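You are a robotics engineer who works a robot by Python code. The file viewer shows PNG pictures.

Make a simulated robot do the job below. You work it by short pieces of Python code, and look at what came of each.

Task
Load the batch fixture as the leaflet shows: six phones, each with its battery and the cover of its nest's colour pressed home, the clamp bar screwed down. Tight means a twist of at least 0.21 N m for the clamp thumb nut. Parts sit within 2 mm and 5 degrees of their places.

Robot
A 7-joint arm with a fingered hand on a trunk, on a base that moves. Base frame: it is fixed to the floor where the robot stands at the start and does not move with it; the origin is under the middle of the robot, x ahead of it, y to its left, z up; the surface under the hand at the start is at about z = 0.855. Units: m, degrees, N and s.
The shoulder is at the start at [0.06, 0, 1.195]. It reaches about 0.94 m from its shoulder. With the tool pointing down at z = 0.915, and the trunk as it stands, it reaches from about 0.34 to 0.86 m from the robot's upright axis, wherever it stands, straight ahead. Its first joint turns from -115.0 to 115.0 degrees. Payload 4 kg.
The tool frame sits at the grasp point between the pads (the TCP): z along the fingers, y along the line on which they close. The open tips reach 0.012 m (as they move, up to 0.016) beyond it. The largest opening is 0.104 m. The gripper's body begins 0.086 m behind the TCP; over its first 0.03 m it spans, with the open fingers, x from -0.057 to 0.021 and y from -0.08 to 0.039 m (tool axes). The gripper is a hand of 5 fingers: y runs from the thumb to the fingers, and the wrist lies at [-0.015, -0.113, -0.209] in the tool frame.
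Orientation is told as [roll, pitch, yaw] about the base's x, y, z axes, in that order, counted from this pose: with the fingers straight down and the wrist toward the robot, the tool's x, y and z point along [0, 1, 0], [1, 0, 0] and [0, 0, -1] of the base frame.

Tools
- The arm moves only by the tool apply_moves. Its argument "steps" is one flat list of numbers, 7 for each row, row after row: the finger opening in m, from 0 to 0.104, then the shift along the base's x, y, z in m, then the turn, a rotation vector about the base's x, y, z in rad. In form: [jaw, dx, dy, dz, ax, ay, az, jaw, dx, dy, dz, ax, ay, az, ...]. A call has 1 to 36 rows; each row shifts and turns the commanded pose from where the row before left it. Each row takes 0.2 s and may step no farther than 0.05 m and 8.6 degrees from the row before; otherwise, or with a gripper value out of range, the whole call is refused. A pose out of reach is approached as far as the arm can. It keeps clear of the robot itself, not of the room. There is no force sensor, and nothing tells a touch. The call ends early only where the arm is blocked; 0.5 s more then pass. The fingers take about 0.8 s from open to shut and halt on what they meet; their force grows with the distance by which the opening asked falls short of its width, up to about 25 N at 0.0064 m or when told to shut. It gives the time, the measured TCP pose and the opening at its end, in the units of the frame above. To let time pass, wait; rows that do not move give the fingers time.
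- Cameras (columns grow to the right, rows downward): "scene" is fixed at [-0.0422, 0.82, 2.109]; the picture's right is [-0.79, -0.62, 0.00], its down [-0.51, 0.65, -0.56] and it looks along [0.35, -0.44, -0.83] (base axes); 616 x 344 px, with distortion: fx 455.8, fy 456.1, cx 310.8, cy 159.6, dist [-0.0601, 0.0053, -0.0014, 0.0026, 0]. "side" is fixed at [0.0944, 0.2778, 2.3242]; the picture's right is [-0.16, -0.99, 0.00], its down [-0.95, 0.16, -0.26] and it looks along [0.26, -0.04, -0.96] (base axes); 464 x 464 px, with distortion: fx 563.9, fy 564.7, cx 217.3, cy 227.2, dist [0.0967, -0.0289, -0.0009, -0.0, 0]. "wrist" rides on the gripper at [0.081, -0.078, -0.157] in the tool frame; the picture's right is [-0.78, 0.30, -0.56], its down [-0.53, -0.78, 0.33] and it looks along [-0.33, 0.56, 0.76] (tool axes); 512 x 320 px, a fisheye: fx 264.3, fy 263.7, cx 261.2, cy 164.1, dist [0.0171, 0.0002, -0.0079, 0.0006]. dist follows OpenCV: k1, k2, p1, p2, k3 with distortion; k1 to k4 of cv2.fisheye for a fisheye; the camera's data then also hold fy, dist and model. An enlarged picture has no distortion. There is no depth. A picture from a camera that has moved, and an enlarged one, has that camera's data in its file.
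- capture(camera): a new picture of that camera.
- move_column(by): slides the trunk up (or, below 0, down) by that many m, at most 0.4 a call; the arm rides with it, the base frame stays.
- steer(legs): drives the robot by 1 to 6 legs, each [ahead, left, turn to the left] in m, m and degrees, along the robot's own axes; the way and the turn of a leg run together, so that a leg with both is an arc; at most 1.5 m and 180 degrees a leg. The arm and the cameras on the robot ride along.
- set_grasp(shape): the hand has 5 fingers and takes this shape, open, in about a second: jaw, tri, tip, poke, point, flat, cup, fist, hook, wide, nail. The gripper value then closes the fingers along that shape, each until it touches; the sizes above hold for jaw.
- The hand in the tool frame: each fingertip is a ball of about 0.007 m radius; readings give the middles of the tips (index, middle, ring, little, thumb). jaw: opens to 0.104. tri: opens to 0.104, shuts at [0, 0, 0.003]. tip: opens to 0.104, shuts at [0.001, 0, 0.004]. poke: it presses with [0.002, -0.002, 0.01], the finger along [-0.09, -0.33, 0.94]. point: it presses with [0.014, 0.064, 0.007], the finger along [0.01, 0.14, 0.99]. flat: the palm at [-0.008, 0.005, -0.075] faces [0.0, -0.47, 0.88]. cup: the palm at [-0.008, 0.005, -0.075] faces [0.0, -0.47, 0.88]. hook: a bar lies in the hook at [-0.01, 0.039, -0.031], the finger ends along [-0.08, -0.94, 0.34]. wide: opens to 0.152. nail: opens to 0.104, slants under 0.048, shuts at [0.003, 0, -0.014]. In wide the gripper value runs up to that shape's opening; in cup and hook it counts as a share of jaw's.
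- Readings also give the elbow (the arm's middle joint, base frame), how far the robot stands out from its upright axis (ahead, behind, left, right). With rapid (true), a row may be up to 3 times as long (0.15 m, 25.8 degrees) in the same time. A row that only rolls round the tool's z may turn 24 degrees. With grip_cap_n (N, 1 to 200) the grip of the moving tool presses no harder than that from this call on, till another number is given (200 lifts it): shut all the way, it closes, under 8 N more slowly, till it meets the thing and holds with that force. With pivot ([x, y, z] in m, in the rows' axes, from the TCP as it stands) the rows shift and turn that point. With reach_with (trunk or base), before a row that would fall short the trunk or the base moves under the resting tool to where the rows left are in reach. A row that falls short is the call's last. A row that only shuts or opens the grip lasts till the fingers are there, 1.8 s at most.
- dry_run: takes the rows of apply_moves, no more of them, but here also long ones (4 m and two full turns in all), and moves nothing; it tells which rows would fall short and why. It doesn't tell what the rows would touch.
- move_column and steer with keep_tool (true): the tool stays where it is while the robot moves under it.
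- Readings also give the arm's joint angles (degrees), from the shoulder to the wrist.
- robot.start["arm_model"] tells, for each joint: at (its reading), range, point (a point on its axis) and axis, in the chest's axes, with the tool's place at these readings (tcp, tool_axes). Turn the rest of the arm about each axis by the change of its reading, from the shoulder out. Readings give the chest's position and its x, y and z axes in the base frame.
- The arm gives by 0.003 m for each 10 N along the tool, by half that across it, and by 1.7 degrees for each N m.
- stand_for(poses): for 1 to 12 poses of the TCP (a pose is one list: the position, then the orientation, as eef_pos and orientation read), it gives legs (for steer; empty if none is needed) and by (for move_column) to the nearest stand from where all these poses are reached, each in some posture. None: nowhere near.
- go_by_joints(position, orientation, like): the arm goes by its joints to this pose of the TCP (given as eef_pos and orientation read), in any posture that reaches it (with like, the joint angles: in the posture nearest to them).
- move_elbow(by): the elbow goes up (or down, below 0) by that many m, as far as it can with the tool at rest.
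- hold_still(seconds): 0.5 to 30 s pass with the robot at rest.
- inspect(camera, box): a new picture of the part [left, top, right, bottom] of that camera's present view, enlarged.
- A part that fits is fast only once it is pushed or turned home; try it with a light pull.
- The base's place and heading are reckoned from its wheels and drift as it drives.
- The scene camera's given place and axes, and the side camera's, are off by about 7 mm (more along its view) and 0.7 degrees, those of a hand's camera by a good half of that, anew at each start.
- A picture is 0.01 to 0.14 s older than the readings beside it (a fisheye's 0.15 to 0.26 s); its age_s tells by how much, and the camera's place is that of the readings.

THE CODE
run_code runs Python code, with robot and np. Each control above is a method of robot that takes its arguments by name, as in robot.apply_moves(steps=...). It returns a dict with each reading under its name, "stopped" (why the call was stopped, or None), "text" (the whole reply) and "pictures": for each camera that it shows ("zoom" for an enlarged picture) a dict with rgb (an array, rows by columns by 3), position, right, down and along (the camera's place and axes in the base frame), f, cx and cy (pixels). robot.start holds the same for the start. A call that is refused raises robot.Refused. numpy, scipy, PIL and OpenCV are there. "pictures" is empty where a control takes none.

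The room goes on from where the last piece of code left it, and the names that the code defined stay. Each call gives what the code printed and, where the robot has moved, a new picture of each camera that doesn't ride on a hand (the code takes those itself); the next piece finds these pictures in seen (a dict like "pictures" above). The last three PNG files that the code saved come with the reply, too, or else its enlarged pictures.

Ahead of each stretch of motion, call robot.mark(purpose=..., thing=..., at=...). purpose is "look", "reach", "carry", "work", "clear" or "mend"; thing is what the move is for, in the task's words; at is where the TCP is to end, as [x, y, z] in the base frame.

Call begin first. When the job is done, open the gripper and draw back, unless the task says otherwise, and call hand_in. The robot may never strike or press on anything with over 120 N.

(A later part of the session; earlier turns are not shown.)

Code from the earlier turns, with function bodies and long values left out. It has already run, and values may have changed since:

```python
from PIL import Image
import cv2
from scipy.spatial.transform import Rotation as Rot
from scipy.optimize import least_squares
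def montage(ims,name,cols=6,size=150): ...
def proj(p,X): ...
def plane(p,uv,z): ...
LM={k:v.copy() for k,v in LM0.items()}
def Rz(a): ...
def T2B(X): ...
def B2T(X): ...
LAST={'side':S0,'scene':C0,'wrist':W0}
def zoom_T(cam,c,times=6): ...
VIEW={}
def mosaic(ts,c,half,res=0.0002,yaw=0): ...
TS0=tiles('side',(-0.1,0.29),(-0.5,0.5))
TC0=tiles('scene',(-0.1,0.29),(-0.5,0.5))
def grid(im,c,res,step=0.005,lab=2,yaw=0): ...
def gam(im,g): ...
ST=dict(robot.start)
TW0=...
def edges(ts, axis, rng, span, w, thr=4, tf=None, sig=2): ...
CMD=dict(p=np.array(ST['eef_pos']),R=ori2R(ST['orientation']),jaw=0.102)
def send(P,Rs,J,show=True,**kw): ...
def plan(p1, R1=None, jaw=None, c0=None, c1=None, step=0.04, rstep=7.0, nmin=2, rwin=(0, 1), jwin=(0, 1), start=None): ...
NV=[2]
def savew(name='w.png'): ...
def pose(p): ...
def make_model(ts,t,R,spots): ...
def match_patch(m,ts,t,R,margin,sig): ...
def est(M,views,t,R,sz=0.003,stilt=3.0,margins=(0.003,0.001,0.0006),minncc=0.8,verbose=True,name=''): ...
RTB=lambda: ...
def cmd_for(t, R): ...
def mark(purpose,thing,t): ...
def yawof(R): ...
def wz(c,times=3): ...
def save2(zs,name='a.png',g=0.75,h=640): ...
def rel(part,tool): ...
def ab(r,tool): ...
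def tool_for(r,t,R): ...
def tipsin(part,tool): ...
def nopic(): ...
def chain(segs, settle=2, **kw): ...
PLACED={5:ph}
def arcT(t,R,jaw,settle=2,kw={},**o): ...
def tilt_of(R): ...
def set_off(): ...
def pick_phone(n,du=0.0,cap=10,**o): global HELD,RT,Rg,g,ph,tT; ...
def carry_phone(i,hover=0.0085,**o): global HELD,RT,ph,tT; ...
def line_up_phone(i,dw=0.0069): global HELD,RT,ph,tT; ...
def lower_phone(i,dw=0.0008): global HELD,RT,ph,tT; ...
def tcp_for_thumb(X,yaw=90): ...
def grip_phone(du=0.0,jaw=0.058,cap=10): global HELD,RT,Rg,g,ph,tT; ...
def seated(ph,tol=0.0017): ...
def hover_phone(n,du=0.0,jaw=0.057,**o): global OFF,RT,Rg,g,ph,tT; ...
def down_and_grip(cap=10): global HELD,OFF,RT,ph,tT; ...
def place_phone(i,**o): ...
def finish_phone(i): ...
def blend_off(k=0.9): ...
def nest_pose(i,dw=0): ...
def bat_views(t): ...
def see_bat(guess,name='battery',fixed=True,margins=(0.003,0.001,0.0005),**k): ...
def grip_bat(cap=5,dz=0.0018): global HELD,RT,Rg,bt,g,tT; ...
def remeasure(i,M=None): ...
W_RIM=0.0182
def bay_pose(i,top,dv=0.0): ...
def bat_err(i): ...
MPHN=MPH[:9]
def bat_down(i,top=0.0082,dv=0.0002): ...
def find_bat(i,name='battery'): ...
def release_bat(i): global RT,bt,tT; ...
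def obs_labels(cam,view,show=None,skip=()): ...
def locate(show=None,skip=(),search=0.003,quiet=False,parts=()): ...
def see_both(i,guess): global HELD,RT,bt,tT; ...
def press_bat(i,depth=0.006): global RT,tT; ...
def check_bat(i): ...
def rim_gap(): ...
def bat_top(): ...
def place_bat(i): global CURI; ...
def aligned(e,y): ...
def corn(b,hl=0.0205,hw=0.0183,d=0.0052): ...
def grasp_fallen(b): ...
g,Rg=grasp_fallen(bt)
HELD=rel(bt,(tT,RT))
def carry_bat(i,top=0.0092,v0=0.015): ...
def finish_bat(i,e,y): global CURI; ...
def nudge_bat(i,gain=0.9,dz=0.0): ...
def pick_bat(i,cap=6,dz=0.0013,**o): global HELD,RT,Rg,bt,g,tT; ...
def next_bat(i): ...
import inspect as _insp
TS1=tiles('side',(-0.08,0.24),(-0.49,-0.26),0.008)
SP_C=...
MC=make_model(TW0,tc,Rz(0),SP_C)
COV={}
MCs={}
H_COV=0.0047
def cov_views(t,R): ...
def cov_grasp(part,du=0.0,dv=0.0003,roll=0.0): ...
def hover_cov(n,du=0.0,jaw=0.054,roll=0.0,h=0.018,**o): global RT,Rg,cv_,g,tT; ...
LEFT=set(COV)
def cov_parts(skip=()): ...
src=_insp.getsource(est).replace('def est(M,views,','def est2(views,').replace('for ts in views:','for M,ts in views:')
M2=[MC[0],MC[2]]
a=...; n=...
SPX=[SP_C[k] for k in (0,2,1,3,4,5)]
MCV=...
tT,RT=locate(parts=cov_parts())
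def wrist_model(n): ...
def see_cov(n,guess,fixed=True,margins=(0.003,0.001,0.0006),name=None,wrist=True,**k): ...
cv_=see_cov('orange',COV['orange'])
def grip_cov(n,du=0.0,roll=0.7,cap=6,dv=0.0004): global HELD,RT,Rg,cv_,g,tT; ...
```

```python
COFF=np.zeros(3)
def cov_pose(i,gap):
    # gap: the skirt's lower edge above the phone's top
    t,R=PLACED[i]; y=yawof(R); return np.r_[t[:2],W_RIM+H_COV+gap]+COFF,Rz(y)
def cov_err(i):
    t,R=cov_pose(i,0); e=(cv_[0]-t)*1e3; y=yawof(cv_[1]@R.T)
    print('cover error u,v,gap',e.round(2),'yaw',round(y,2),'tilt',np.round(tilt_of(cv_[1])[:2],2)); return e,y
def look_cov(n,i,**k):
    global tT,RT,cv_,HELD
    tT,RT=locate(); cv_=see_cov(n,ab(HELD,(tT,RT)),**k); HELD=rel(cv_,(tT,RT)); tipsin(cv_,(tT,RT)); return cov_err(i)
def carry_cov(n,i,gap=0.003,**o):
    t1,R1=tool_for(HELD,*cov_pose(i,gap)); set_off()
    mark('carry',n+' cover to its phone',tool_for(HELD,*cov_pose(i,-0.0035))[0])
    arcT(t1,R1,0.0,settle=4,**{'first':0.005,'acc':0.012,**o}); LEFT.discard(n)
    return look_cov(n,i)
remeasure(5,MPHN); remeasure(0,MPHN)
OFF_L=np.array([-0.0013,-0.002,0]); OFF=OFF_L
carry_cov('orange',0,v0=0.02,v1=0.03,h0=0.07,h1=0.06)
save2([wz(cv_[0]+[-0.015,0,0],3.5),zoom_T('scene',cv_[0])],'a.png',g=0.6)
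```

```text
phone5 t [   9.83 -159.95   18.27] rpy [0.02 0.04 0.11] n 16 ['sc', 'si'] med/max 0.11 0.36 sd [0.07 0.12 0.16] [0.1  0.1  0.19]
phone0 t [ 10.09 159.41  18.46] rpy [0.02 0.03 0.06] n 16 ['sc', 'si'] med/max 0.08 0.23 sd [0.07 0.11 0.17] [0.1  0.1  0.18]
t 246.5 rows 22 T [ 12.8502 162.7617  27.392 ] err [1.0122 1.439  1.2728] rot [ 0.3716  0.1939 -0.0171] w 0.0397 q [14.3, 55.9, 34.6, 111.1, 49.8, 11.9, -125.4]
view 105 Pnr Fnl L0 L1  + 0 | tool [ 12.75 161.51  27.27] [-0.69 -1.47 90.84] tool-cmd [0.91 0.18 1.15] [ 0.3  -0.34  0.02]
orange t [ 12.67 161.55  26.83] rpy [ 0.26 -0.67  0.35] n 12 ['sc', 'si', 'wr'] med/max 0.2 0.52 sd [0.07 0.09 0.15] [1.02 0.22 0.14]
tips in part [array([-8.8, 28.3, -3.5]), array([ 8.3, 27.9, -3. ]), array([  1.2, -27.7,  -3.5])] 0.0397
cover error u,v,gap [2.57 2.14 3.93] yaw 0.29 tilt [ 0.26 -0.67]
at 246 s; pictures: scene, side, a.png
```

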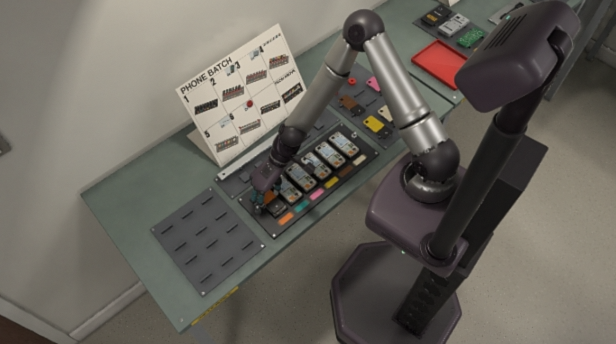

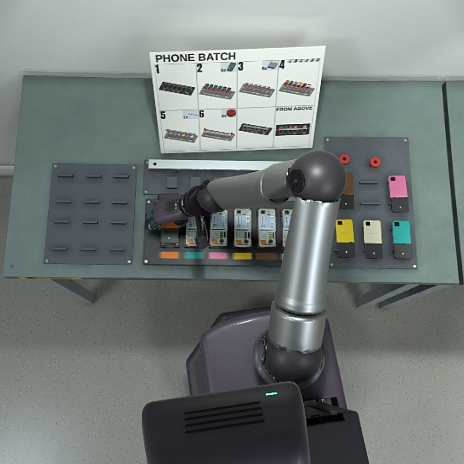

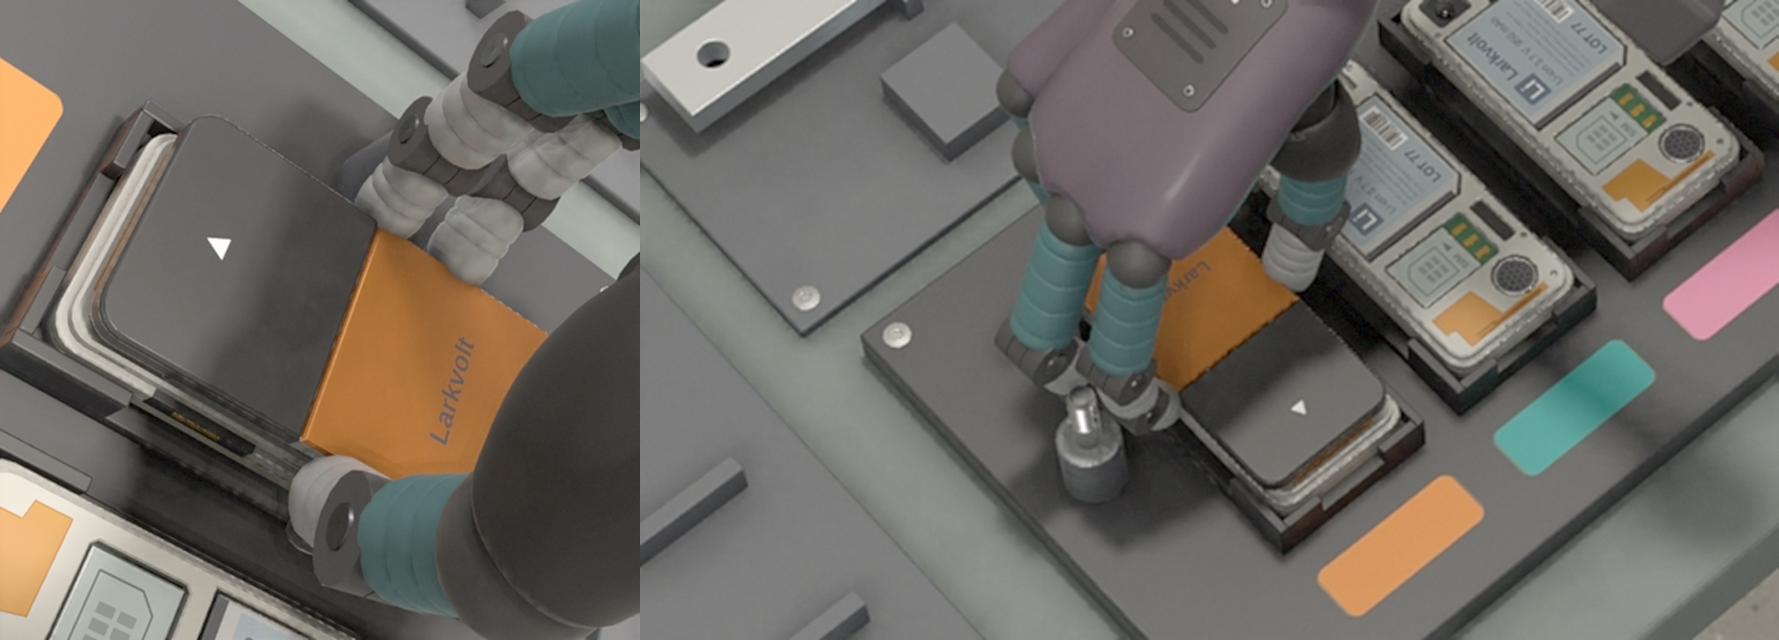

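```python
def line_cov(n,i,gap=0.0015,nmin=2):
    chain([(*tool_for(HELD,*cov_pose(i,gap)),0.0,dict(nmin=nmin))],settle=4)
    return look_cov(n,i,margins=(0.002,0.0006))
blend_off(0.9)
line_cov('orange',0)
save2([wz(cv_[0]+[-0.035,-0.005,0],6),zoom_T('scene',cv_[0])],'a.png',g=0.6)
```

```text
t 247.8 rows 6 T [ 11.4104 161.0953  26.792 ] err [ 1.1459 -0.0528  2.2682] rot [ 0.4284 -0.0759  0.048 ] w 0.0406 q [14.0, 55.9, 34.4, 111.2, 49.8, 11.9, -125.0]
view 106 Pnr Fnl L0 L1  + 0 | tool [ 11.47 161.07  26.05] [-0.41 -1.23 90.57] tool-cmd [ 1.2  -0.08  1.53] [-0.08 -0.35  0.12]
orange t [ 12.21 161.11  27.04] rpy [ 0.97 -1.37  1.17] n 8 ['sc', 'si'] med/max 0.04 0.1 sd [0.13 0.55 0.43] [2.13 0.63 0.85]
tips in part [array([-9. , 27.5, -5. ]), array([ 7.9, 27.7, -5. ]), array([  0.1, -29.3,  -4. ])] 0.0406
cover error u,v,gap [2.11 1.7  4.14] yaw 1.11 tilt [ 0.97 -1.37]
at 248 s; pictures: scene, side, a.png
```

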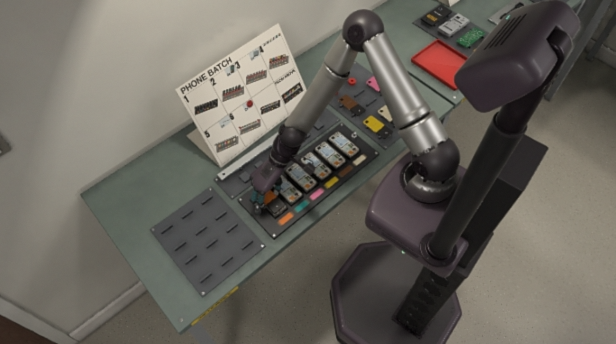

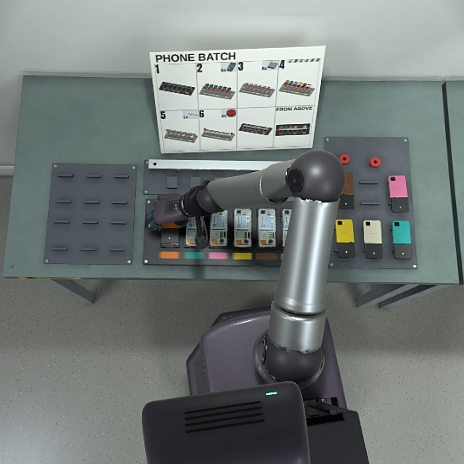

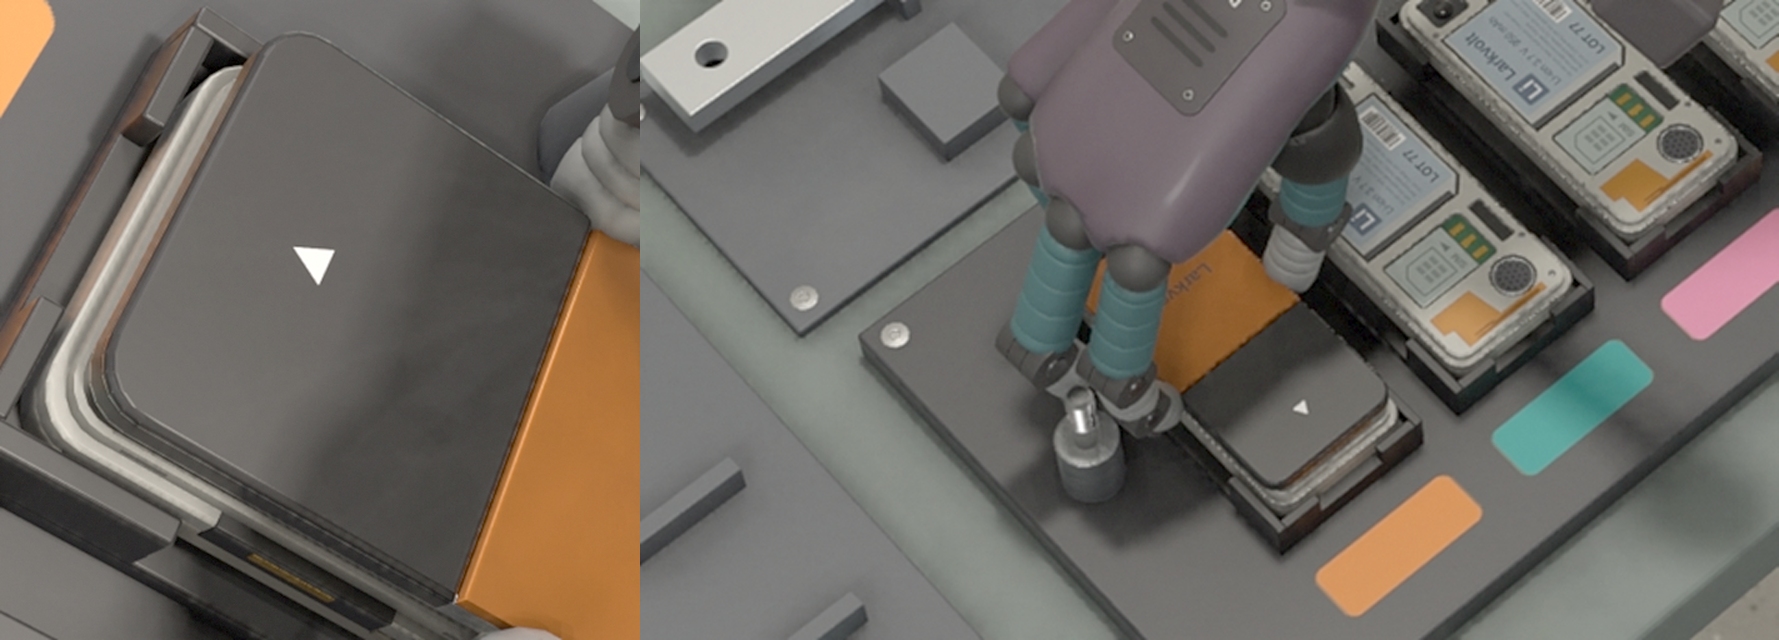

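```python
tT,RT=locate(); guess=cv_
for cam,vs,M in (('wrist',cov_views(*guess),MCV['orange']['hand']),('scene',[zoom_T('scene',guess[0])],MCV['orange']['scene']),('side',[zoom_T('side',guess[0])],MCV['orange']['side'])):
    print(cam,[None if (a:=match_patch(m,vs,*guess,0.004,0.00025)) is None else (np.round(a[0][:2]*1e3,2).tolist(),round(float(a[1]),2)) for m in M])
cv_=see_cov('orange',guess,margins=(0.004,0.001,0.0006)); tipsin(cv_,(tT,RT)); cov_err(0)
print(ST['fingertips'])
save2([wz(cv_[0]+[-0.025,-0.022,-0.006],6),wz(np.array([0.01,0.195,0.03]),6),zoom_T('side',cv_[0])],'a.png',g=0.55,h=600)
z=zoom_T('scene',np.array([0.0,0.18,0.025])); h,w_=z['rgb'].shape[:2]
Image.fromarray(cv2.resize(gam(z['rgb'][h//5:4*h//5,w_//4:3*w_//4],0.6),None,fx=4,fy=4,interpolation=cv2.INTER_CUBIC)).save('b.png')
```

```text
view 107 Pnr Fnl L0 L1  + 0 | tool [ 11.47 161.06  26.06] [-0.41 -1.23 90.57] tool-cmd [ 1.2  -0.09  1.53] [-0.08 -0.35  0.12]
wrist [([-0.27, 2.64], 0.36), ([-0.97, 0.37], 1.0), ([-1.61, -1.23], 0.86), ([-1.2, -1.29], 0.95), ([-1.52, -0.72], 0.95), ([-1.34, 1.08], 0.96)]
scene [([-2.76, -2.01], 0.38), ([-0.03, 0.06], 0.97), ([-0.92, 0.53], 0.11), ([-0.03, -3.24], 0.88), ([0.11, 0.72], 0.92), ([-0.03, 1.92], 0.91)]
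side [([1.2, -0.74], 0.11), ([-0.06, -0.12], 0.99), None, ([-0.15, -2.28], 0.99), ([-0.24, 0.6], 0.99), ([-0.16, -0.96], 0.99)]
orange t [ 12.28 159.33  25.71] rpy [-11.12   0.22  -1.42] n 6 ['sc', 'si', 'wr'] med/max 0.07 0.13 sd [0.15 1.42 0.54] [4.48 0.69 2.24]
tips in part [array([-10.3,  29. ,   2.2]), array([ 6.6, 29.9,  2.8]), array([  1.4, -26.3,  -8.4])] 0.0406
cover error u,v,gap [ 2.18 -0.08  2.81] yaw -1.48 tilt [-11.12   0.22]
[[0.0085, 0.0274, 0.0043], [-0.0084, 0.0278, 0.004], [-0.0241, -0.0047, -0.0645], [-0.0382, -0.0056, -0.0706], [-0.0012, -0.0293, 0.0029]]
at 248 s; pictures: a.png, b.png
```

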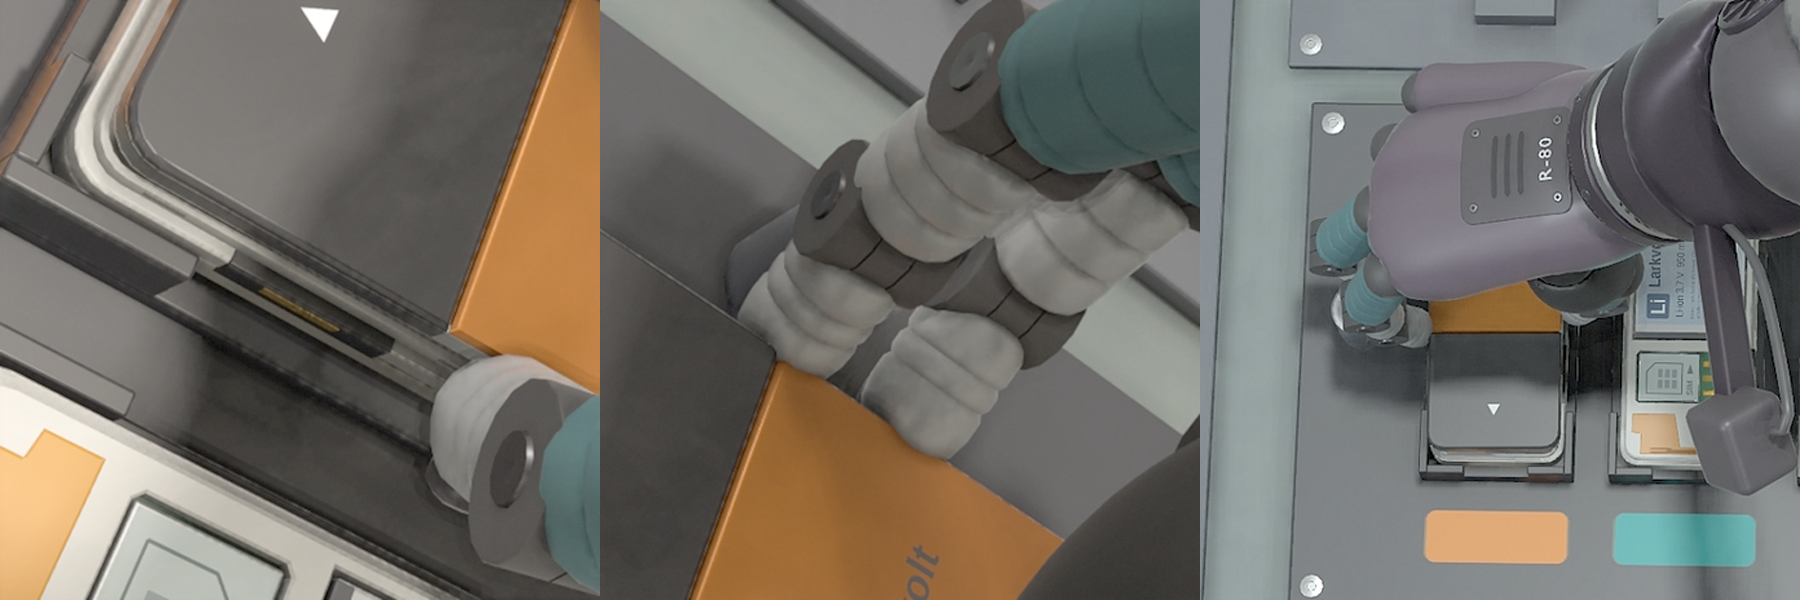

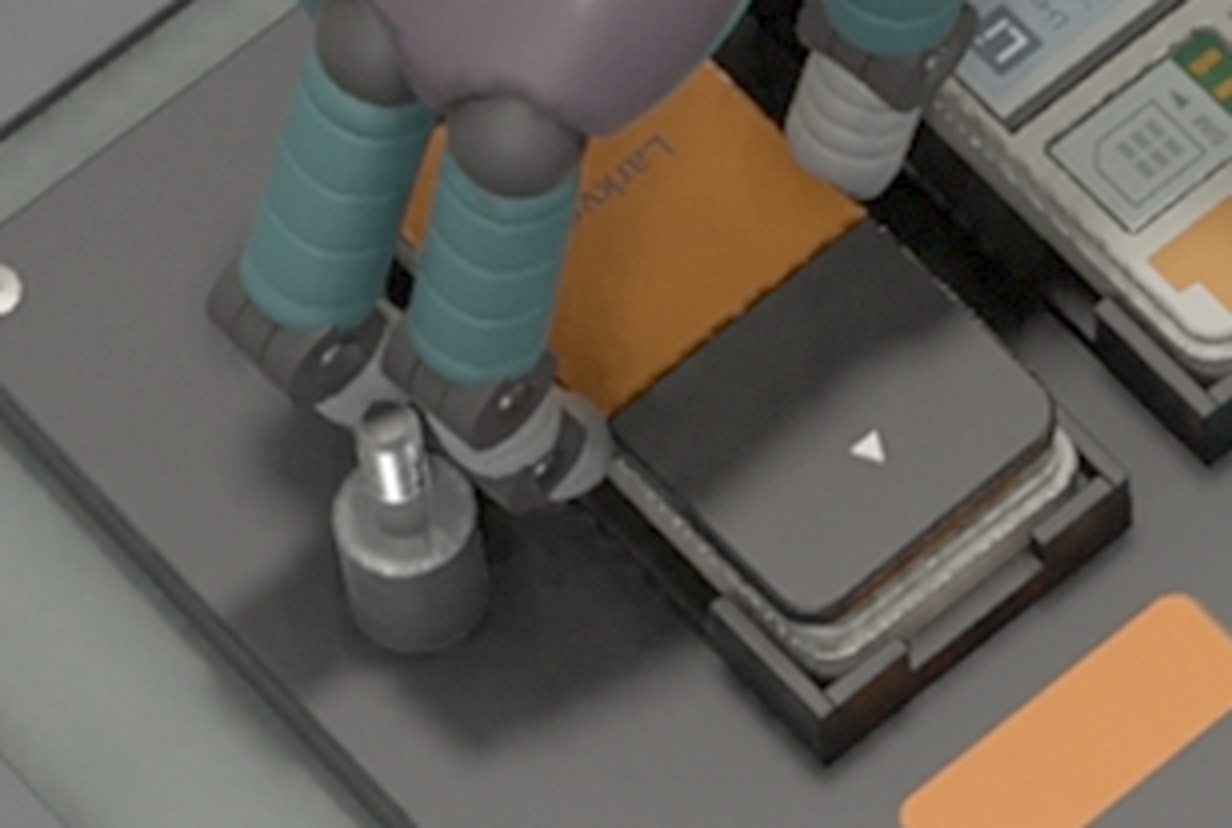

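```python
savew('w.png')
for i in (1,2):
    vs=[wz(PLACED[i][0]+[-0.03,0,0],4),wz(PLACED[i][0]+[0.03,0,0],4)]
    print(i,[None if (a:=match_patch(m,vs,*PLACED[i],0.003,0.00025)) is None else (np.round(a[0][:2]*1e3,2).tolist(),round(float(a[1]),2)) for m in MPHN])
print([np.round(m['c']*1e3,1).tolist() for m in MPHN])
print(LAST['wrist'].keys(),LAST['wrist'].get('age_s'))
print({k:np.round(B2T(v)*1e3,1).tolist() for k,v in LM.items()})
print('cam',B2T(pose(LAST['wrist'])[0])*1e3, VIEW[NV[0]-1][:3]*1e3,np.degrees(VIEW[NV[0]-1][3:]))
```

```text
1 [([0.16, 0.12], 1.0), ([0.04, -0.08], 0.97), ([-0.06, 0.13], 0.99), ([0.03, 0.02], 0.84), ([-0.1, 0.25], 0.93), ([-0.0, 0.29], 0.67), ([-0.06, 0.1], 0.98), ([0.0, 0.08], 0.91), ([-0.04, 0.11], 0.99)]
2 [([0.12, 0.07], 0.98), None, ([-0.04, 0.15], 0.95), None, None, None, None, None, None]
[[-37.0, 16.5, 0.1], [-36.5, 4.5, 0.1], [-44.0, 15.0, 0.1], [-46.0, 3.0, 0.1], [-46.8, -10.0, 0.1], [-39.0, -8.5, -0.4], [-18.5, 11.0, -0.5], [-25.5, 11.0, -0.5], [-21.5, 1.0, -0.5]]
dict_keys(['position', 'right', 'down', 'along', 'f', 'cx', 'cy', 'fy', 'dist', 'model', 'age_s', 'rgb']) 0.224
{'Pfl': [182.0, 482.0, -7.0], 'Pfr': [182.0, 268.0, -7.0], 'Pnl': [-82.0, 482.0, -7.0], 'Pnr': [-82.0, 268.0, -7.0], 'Bfl': [197.0, 232.0, -7.0], 'Bfr': [197.0, -232.0, -7.0], 'Bnl': [113.0, 232.0, -7.0], 'Bnr': [113.0, -232.0, -7.0], 'Ffl': [82.0, 222.0, 0.0], 'Ffr': [82.0, -222.0, 0.0], 'Fnl': [-82.0, 222.0, 0.0], 'Fnr': [-82.0, -222.0, 0.0], 'Cfl': [272.0, -268.0, -7.0], 'Cnl': [-82.0, -268.0, -7.0], 'Cfr': [272.0, -482.0, -7.0], 'Cnr': [-82.0, -482.0, -7.0], 'L0': [-64.0, 160.0, -0.2], 'L1': [-64.0, 96.0, -0.2], 'L2': [-64.0, 32.0, -0.2], 'L3': [-64.0, -32.0, -0.2], 'L4': [-64.0, -96.0, -0.2], 'L5': [-64.0, -160.0, -0.2]}
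cam [-73.644   75.8154 182.0944] [0.5891 0.4896 0.2844] [-0.0026 -0.0035  0.0433]
at 248 s; pictures: w.png
```

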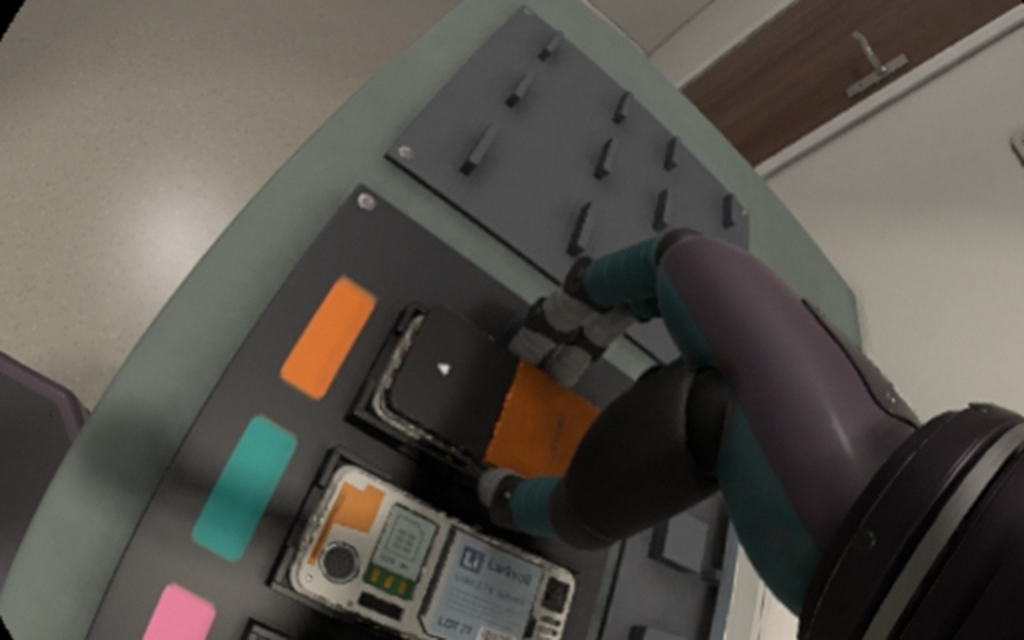

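```python
c=np.array([-0.012,0.160,0.0255])
vs={'wrist':cov_views(*guess)+[wz(c,3)],'scene':[zoom_T('scene',c)],'side':[zoom_T('side',c)]}
Image.fromarray(np.hstack([grid(gam(mosaic(v,c,(0.045,0.032),0.0001),0.6),c,0.0001) for v in vs.values()])).save('a.png')
for k,v in vs.items():
    print(k,v[0].get('age_s'),'tri',edges(v,0,(-32,-20),(160.2,161.0),25.5,thr=20),edges(v,1,(155,166),(-25.5,-24.8),25.5,thr=20),'line',edges(v,0,(-3,5),(150,170),25.5,thr=10))
print(ST.keys()); print(ST['text'][-1500:])
```

```text
wrist 0.224 tri [(-28.25, 169), (-24.5, -457)] [(159.1, 274), (160.2, 22), (162.65, -349)] line [(-0.35, -11), (0.95, 97), (1.5, -69)]
scene 0.114 tri [(-26.6, 63), (-25.7, 60), (-24.65, 27), (-23.45, -142)] [(158.7, 127), (161.25, -121)] line [(1.65, 28)]
side 0.117 tri [(-26.95, 121), (-24.35, 30), (-23.75, -181), (-22.9, 36)] [(158.15, -35), (159.05, 222), (159.9, -32), (161.65, -184)] line [(0.85, -17), (1.4, 41)]
dict_keys(['stopped', 'text', 't', 'eef_pos', 'orientation', 'gripper_width', 'shape', 'fingertips', 'joint angles', 'elbow', "joints allow a turn about the tool's z of", 'trunk travel left (down, up)', 'robot x, y, heading', 'stands out', 'chest position', 'chest axes'])
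t: 247.8
eef_pos: [0.4879, 0.3431, 0.8893]
orientation: [-0.4, -1.3, 80.8]
gripper_width: 0.0406
shape: tri
fingertips: [[0.0085, 0.0274, 0.0043], [-0.0084, 0.0278, 0.004], [-0.0241, -0.0047, -0.0645], [-0.0382, -0.0056, -0.0706], [-0.0012, -0.0293, 0.0029]]
joint angles: [14.0, 55.9, 34.4, 111.2, 49.8, 11.9, -125.0]
elbow: [0.3935, 0.055, 1.3914]
joints allow a turn about the tool's z of: [360.0, -170.0]
trunk travel left (down, up): [-0.775, 0.215]
robot x, y, heading: [0.0509, 0.1289, -0.1]
stands out: [0.503, 0.276, 0.278, 0.276]
chest position: [0.0532, 0.1268, 1.195]
chest axes: [[1.0, 0.0005, -0.002], [-0.0005, 1.0, -0.0006], [0.002, 0.0006, 1.0]]
at 248 s; pictures: a.png
```

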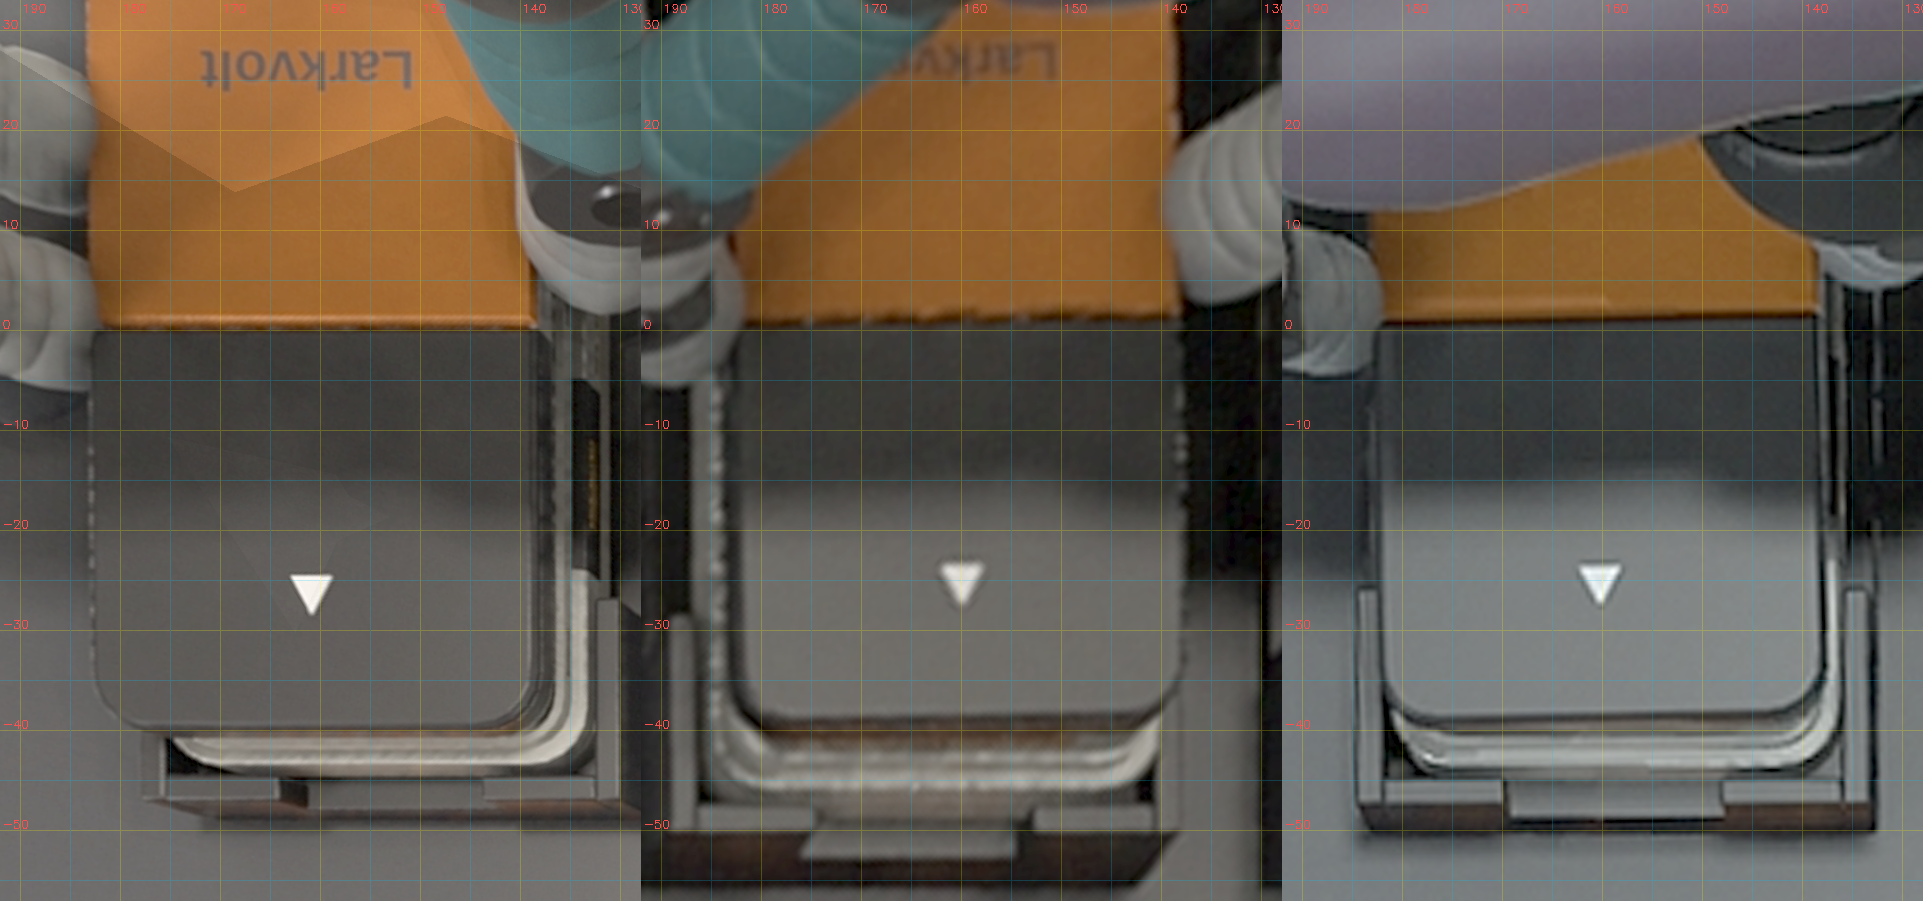

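```python
def two_times(n,guess):
    # planar pose at the wrist picture's time and at the fixed pictures' time; height from the triangle in all three
    t,R=guess; M=MCV[n]; V={'hand':cov_views(t,R),'scene':[zoom_T('scene',t)],'side':[zoom_T('side',t)]}
    for it in range(2):
        A=[];b=[]
        for k,vs in V.items():
            a=match_patch(M[k][1],vs,t,R,0.004 if it==0 else 0.002,0.00025)
            if a is None or a[1]<0.8: continue
            X=t+R@(M[k][1]['c']+a[0]); d=X-B2T(pose(vs[0])[0]); A.append([1,-d[1]/d[2]]); b.append(X[1])
        s=np.linalg.lstsq(np.array(A),np.array(b),rcond=None)[0] if len(A)>1 else [0,0]
        t=t+[0,0,-s[1]]*np.array(1) if False else t+np.array([0,0,-s[1]])*(-1)*(-1)*-1*-1 if False else t+np.array([0,0,s[1]])*-1*-1
    o=dict(sz=0.00002,stilt=0.01,margins=(0.003,0.001,0.0006),minncc=0.78,verbose=False)
    a=est2([(M['hand'],V['hand'])],t,R,**o); b=est2([(M['scene'],V['scene']),(M['side'],V['side'])],t,R,**o)
    return a,b
def two_times(n,guess):
    t,R=guess; M=MCV[n]; V={'hand':cov_views(t,R),'scene':[zoom_T('scene',t)],'side':[zoom_T('side',t)]}
    for it in range(2):
        A=[];b=[]
        for k,vs in V.items():
            a=match_patch(M[k][1],vs,t,R,0.004 if it==0 else 0.003,0.00025)
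            if a is None or a[1]<0.8: continue
            X=t+R@(M[k][1]['c']+a[0]); d=X-B2T(pose(vs[0])[0]); A.append([1,-d[1]/d[2]]); b.append(X[1])
        if len(A)>1: t=t+np.array([0,0,np.linalg.lstsq(np.array(A),np.array(b),rcond=None)[0][1]])
    o=dict(sz=0.00002,stilt=0.01,margins=(0.003,0.001,0.0006),minncc=0.78,verbose=False)
    a=est2([(M['hand'],V['hand'])],t,R,**o); b=est2([(M['scene'],V['scene']),(M['side'],V['side'])],t,R,**o)
    for nm,p in (('  wrist',a),('  fixed',b)):
        if p: print(nm,np.round(p[0]*1e3,2),'yaw',round(yawof(p[1]),2))
    return a,b
a,b=two_times('orange',(np.array([11.7,161.1,26.4])*1e-3,Rz(0.5)))
cv_=((a[0]+b[0])/2,Rz((yawof(a[1])+yawof(b[1]))/2)); HELD=rel(cv_,(tT,RT)); cov_err(0)
chain([(*tool_for(HELD,*cov_pose(0,0.0015)),0.0,dict(nmin=2))],settle=5,grip_cap_n=10)
tT,RT=locate(); a,b=two_times('orange',ab(HELD,(tT,RT))); print(ST['fingertips'][0],ST['fingertips'][1],ST['fingertips'][4]); print(PLACED[0][0]*1e3)
save2([wz(cv_[0]+[-0.02,-0.005,0],4),zoom_T('scene',cv_[0])],'a.png',g=0.6)
```

```text
wrist [ 11.04 160.56  26.52] yaw 0.1
  fixed [ 12.41 160.92  26.51] yaw 0.99
cover error u,v,gap [1.63 1.33 3.61] yaw 0.49 tilt [0. 0.]
t 249.3 rows 7 T [ 11.781  158.9268  24.392 ] err [ 3.1437 -0.8937  1.9828] rot [ 0.528   0.1194 -0.1627] w 0.0399 q [15.0, 56.5, 35.2, 111.6, 50.1, 10.9, -125.5]
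view 108 Pnr Fnl L0 L1  + 0 | tool [ 10.82 159.54  24.21] [-0.35 -1.33 89.95] tool-cmd [ 2.18 -0.28  1.8 ] [-0.03 -0.46 -0.02]
  wrist [ 11.35 160.03  23.5 ] yaw 0.26
  fixed [ 11.76 159.36  23.5 ] yaw -0.6
[0.0085, 0.0274, 0.0043] [-0.0091, 0.0269, 0.0032] [-0.0018, -0.0282, 0.0035]
[ 10.0934 159.41    18.4643]
at 249 s; pictures: scene, side, a.png
```

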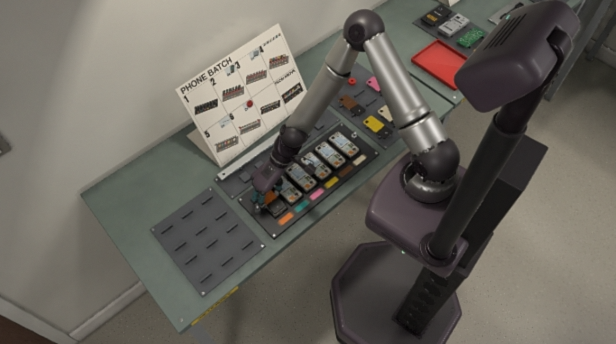

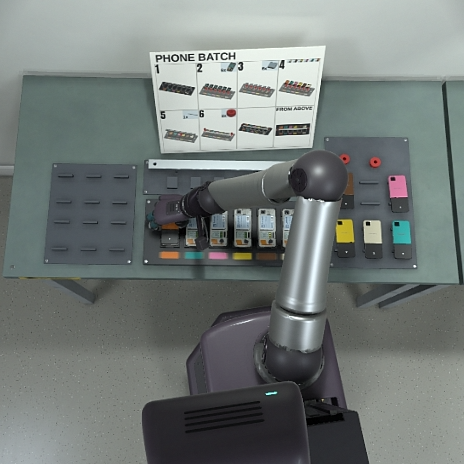

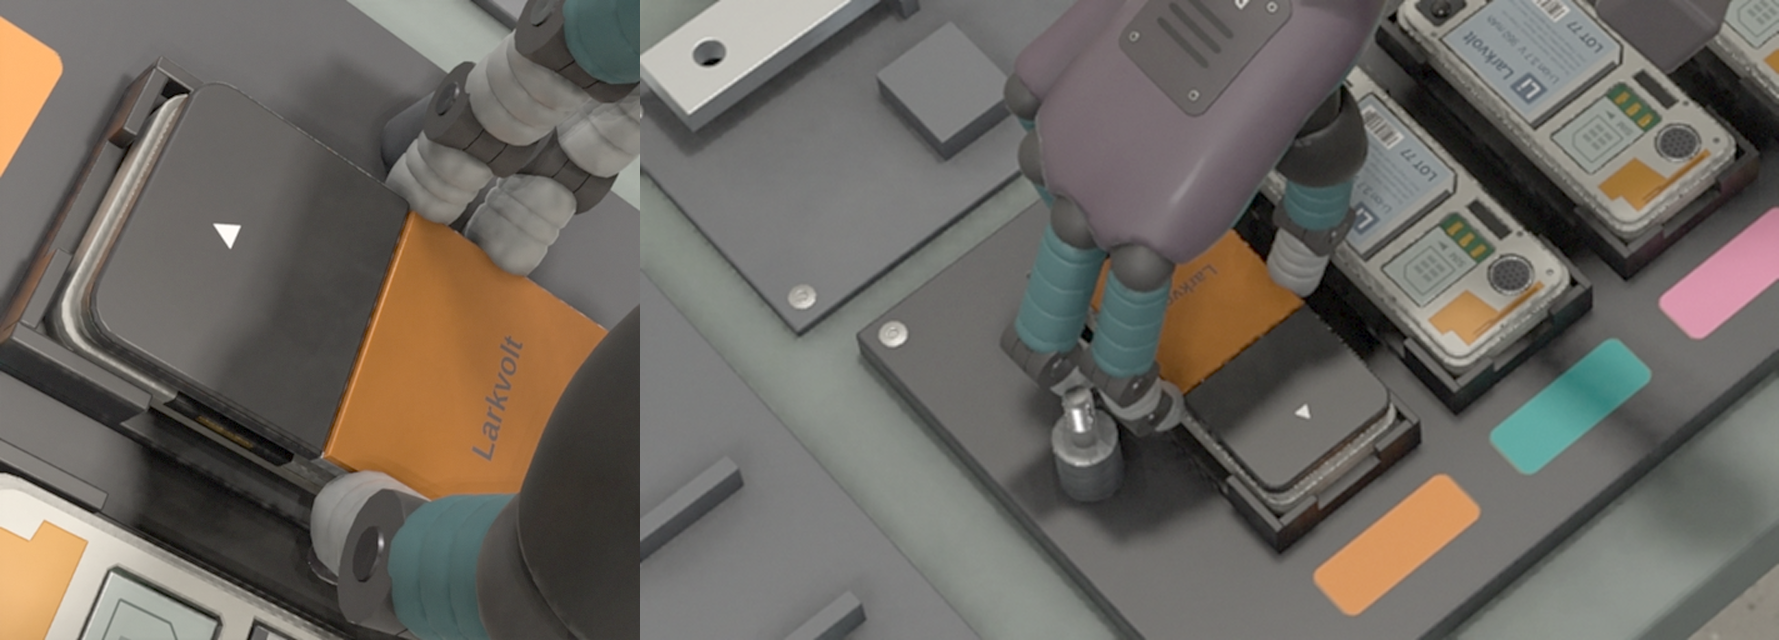

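```python
zs=zoom_T('scene',np.array([0.005,0.195,0.04])); zw=wz(np.array([0.008,0.195,0.04]),5); zd=zoom_T('side',np.array([0.005,0.195,0.04]))
def crop(z,c,r,f):
    q=proj(z,T2B(c))[0]; x0,y0=int(q[0]-r),int(q[1]-r); x0=max(x0,0); y0=max(y0,0)
    im=cv2.resize(gam(z['rgb'][y0:y0+2*r,x0:x0+2*r],0.6),None,fx=f,fy=f,interpolation=cv2.INTER_CUBIC)
    return im,(x0,y0,f)
def drawpts(im,z,o,Xs,col):
    for X in Xs:
        q=(proj(z,T2B(X))[0]-o[:2]+0.5)*o[2]-0.5; cv2.circle(im,(int(q[0]),int(q[1])),3,col,-1)
print(zs['rgb'].shape,zw['rgb'].shape,zd['rgb'].shape)
stud=[np.array([0.010,0.208,w_]) for w_ in (0.0203,0.03,0.038,0.044)]
tips=[tT+RT@np.array(ST['fingertips'][i]) for i in (0,1,4)]
CR={}
ims=[]
for nm,z,r,f in (('s',zs,80,4),('w',zw,320,1),('d',zd,80,4)):
    im,o=crop(z,np.array([0.008,0.197,0.04]),r,f); o=np.array(o); CR[nm]=(z,o); im=np.ascontiguousarray(im)
    drawpts(im,z,o,stud,(255,0,0)); drawpts(im,z,o,tips,(0,255,0))
    pad=np.zeros((640,640,3),np.uint8); pad[:im.shape[0],:im.shape[1]]=im[:640,:640]; ims.append(pad)
Image.fromarray(np.hstack(ims)).save('a.png'); print(np.array(tips)*1e3)
```

```text
(346, 616, 3) (512, 512, 3) (464, 464, 3)
[[  2.3736 187.0423  20.4932]
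 [ 19.966  186.4981  21.6894]
 [ 12.6173 131.4278  20.0626]]
at 249 s; pictures: a.png
```

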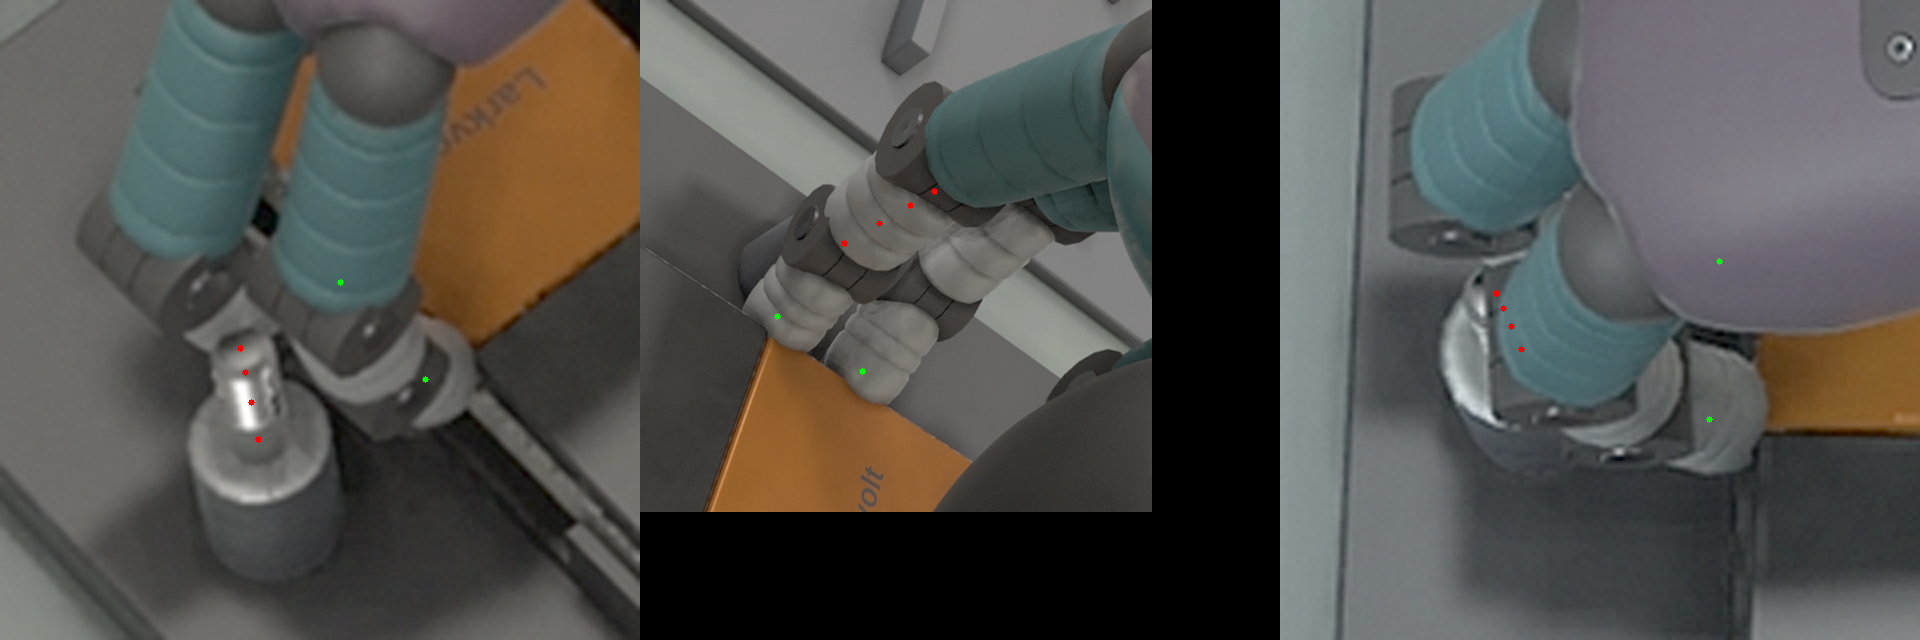

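```python
def hub(**px):
    A=np.zeros((3,3)); b=np.zeros(3); L=[]
    for k,q in px.items():
        z,o=CR[k]; uv=(np.array(q)+0.5)/o[2]-0.5+o[:2]; c=B2T(pose(z)[0]); X=B2T(plane(z,uv,0.90)); X=np.ravel(X); d=(X-c)/np.linalg.norm(X-c)
        Pm=np.eye(3)-np.outer(d,d); A+=Pm; b+=Pm@c; L.append((Pm,c))
    X=np.linalg.solve(A,b); return X*1e3,[round(np.linalg.norm(Pm@(X-c))*1e3,2) for Pm,c in L]
print('index PIP',hub(s=(370,330),w=(268,126),d=(268,412)))
print('index DIP',hub(s=(405,398),w=(166,220),d=(338,455)))
print('middle PIP',hub(s=(200,283),d=(170,238)))
print('stud top',hub(s=(243,350),d=(212,290)))
```

```text
index PIP (array([ -7.2134, 199.4389,  60.4986]), [np.float64(0.47), np.float64(0.34), np.float64(0.51)])
index DIP (array([ -5.4837, 194.9557,  35.449 ]), [np.float64(0.33), np.float64(0.24), np.float64(0.23)])
middle PIP (array([ 11.2131, 210.9937,  62.7675]), [np.float64(0.1), np.float64(0.1)])
stud top (array([  9.8423, 208.2272,  44.5825]), [np.float64(0.47), np.float64(0.47)])
at 249 s; pictures: none, as the robot has not moved
```

```python
def EUL(r,p,y): return Rot.from_euler('xyz',[r,p,y],degrees=True).as_matrix()
def cov_fit(n,guess,sw=1.5,sroll=1.0,spitch=2.0,couple=(0.6,0.35,0.7),name='cover',margins=(0.004,0.002,0.0007),wrist=True):
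    t,R=guess; M=MCV[n]; V={'scene':[zoom_T('scene',t)],'side':[zoom_T('side',t)]}
    if wrist: V['hand']=cov_views(t,R)
    e0=Rot.from_matrix(R).as_euler('xyz',degrees=True); x0=np.r_[t*1e3,e0,0,0,0]; x=x0.copy()
    def P(x,k):
        s=0.5 if k=='hand' else -0.5
        return (x[:3]+s*np.r_[x[6:8],0])*1e-3,EUL(x[3],x[4],x[5]+s*x[8])
    for mg in margins:
        ob=[]
        for k,vs in V.items():
            cp=B2T(pose(vs[0])[0]); tt,RR=P(x,k)
            for i,m in enumerate(M[k] if k in M else M['wrist']):
                a=match_patch(m,vs,tt,RR,mg,0.00025 if k=='hand' else 0.0003)
                if a is None and mg<0.001: a=match_patch(m,vs,tt,RR,0.003,0.00025 if k=='hand' else 0.0003)
                if a is None or a[1]<0.8: continue
                line=np.linalg.svd(m['L'])[1][1]<0.3
                ob.append((k,m,cp,RR@(m['c']+a[0])+tt-cp,(0.06 if k=='hand' else 0.11)*(1.7 if line else 1),k[:2]+str(i)))
        def f(x):
            out=[]
            for k,m,cp,d,sd,_ in ob:
                tt,RR=P(x,k); o=(cp-tt)@RR; e=d@RR; X=o+e*(m['c'][2]-o[2])/e[2]; out+=list(m['L']@(X-m['c'])[:2]*1e3/sd)
            return np.r_[out,(x[:6]-x0[:6])/[10,10,sw,sroll,spitch,10],x[6:]/couple]
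        s=least_squares(f,x,loss='soft_l1',f_scale=2.0); x=s.x
    sd=np.sqrt(np.diag(np.linalg.inv(s.jac.T@s.jac)))
    r=np.linalg.norm(s.fun[:2*len(ob)].reshape(-1,2),axis=1)*np.array([o[4] for o in ob])
    print(name,'t',x[:3].round(2),'rpy',x[3:6].round(2),'wobble',x[6:].round(2),'sd',sd[:6].round(2),'max',r.max().round(2),' '.join(o[5] for o in ob))
    return x[:3]*1e-3,EUL(*x[3:6])
SK=np.array([[44,-21.7],[44,21.7],[-45,-21.7],[-45,21.7],[50.7,0],[-50.7,0]])*1e-3
def skirts(part,i):
    t,R=PLACED[i]; X=np.array([part[0]+part[1]@np.r_[s,-H_COV] for s in SK]); Y=(X-np.r_[t[:2],W_RIM])@Rz(yawof(R)); d=(Y-np.c_[SK,0*SK[:,0]])*1e3
    print('  skirt (dv|du, height):',' '.join(f'{k} {d[j,1 if j<4 else 0]:+.1f}/{d[j,2]:+.1f}' for j,k in enumerate(['farR','farL','nearR','nearL','far','near'])))
cv_=cov_fit('orange',(np.array([11.5,159.7,24.2])*1e-3,Rz(-0.2))); tipsin(cv_,(tT,RT)); skirts(cv_,0); nopic()
```

```text
cover t [ 11.31 159.57  24.25] rpy [ 0.17 -0.88 -0.32] wobble [-0.24  0.01  0.04] sd [0.11 0.14 0.22 0.63 0.24 0.2 ] max 0.27 sc1 sc3 sc4 sc5 si1 si3 si4 si5 ha1 ha2 ha3 ha4 ha5
tips in part [array([-9.1, 27.4, -3.7]), array([ 8.5, 27. , -2.8]), array([  1.4, -28.1,  -4.1])] 0.0399
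  skirt (dv|du, height): farR -0.1/+2.0 farL -0.1/+2.1 nearR +0.5/+0.6 nearL +0.5/+0.7 far +1.3/+2.1 near +1.3/+0.6
at 249 s; pictures: a.png
```

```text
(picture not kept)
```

```python
def corner_pose(i,du,dv,h,pitch,roll,k=0):
    # the skirt's corner k (0 farR,1 farL,2 nearR,3 nearL) at offsets du,dv and height h (mm) from its place at the phone's top
    t,R=PLACED[i]; Y=Rz(yawof(R)); Rc=Y@EUL(roll,pitch,0)
    X=np.r_[t[:2],W_RIM]+COFF+Y@(np.r_[SK[k],0]+np.array([du,dv,h])*1e-3)
    return X-Rc@np.r_[SK[k],-H_COV],Rc
def look_cov(n,i,**k):
    global tT,RT,cv_,HELD
    tT,RT=locate(); cv_=cov_fit(n,ab(HELD,(tT,RT)),**k); HELD=rel(cv_,(tT,RT)); tipsin(cv_,(tT,RT)); skirts(cv_,i)
HELD=rel(cv_,(tT,RT))
mark('carry','orange cover onto its phone',tool_for(HELD,*cov_pose(0,-0.0035))[0])
A=tool_for(HELD,*corner_pose(0,2.0,-1.0,-1.0,3.5,2.5))
chain([(*A,0.0,dict(nmin=5,c0=[0.0007,-0.0007,0.001],c1=[0,0,0.0008]))],settle=4)
look_cov('orange',0)
save2([wz(cv_[0]+[-0.02,-0.005,0],4),zoom_T('scene',cv_[0])],'a.png',g=0.6)
```

```text
t 252.0 rows 9 T [ 10.4878 157.5898  25.092 ] err [ 0.6431 -0.8436  1.3834] rot [ 0.3792  0.1438 -0.1241] w 0.0398 q [14.7, 57.0, 32.4, 109.2, 49.1, 18.3, -123.0]
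view 109 Pnr Fnl L0 L1  + 0 | tool [ 10.32 157.33  24.48] [ 4.07 -3.59 90.09] tool-cmd [ 0.48 -1.11  0.77] [ 0.02 -0.37 -0.05]
cover t [ 10.95 157.36  23.95] rpy [2.66 1.97 0.78] wobble [-0.27  0.22 -0.09] sd [0.1  0.15 0.22 0.64 0.23 0.21] max 0.28 sc1 sc3 sc4 sc5 si1 si3 si4 si5 ha1 ha2 ha3 ha4 ha5
tips in part [array([-9. , 27.5, -3. ]), array([ 8.2, 27.1, -2.4]), array([  0.7, -28.1,  -3.5])] 0.0398
  skirt (dv|du, height): farR -1.3/-1.5 farL -1.3/+0.6 nearR -2.4/+1.6 nearL -2.4/+3.6 far +0.7/-0.7 near +0.7/+2.8
at 252 s; pictures: scene, side, a.png
```

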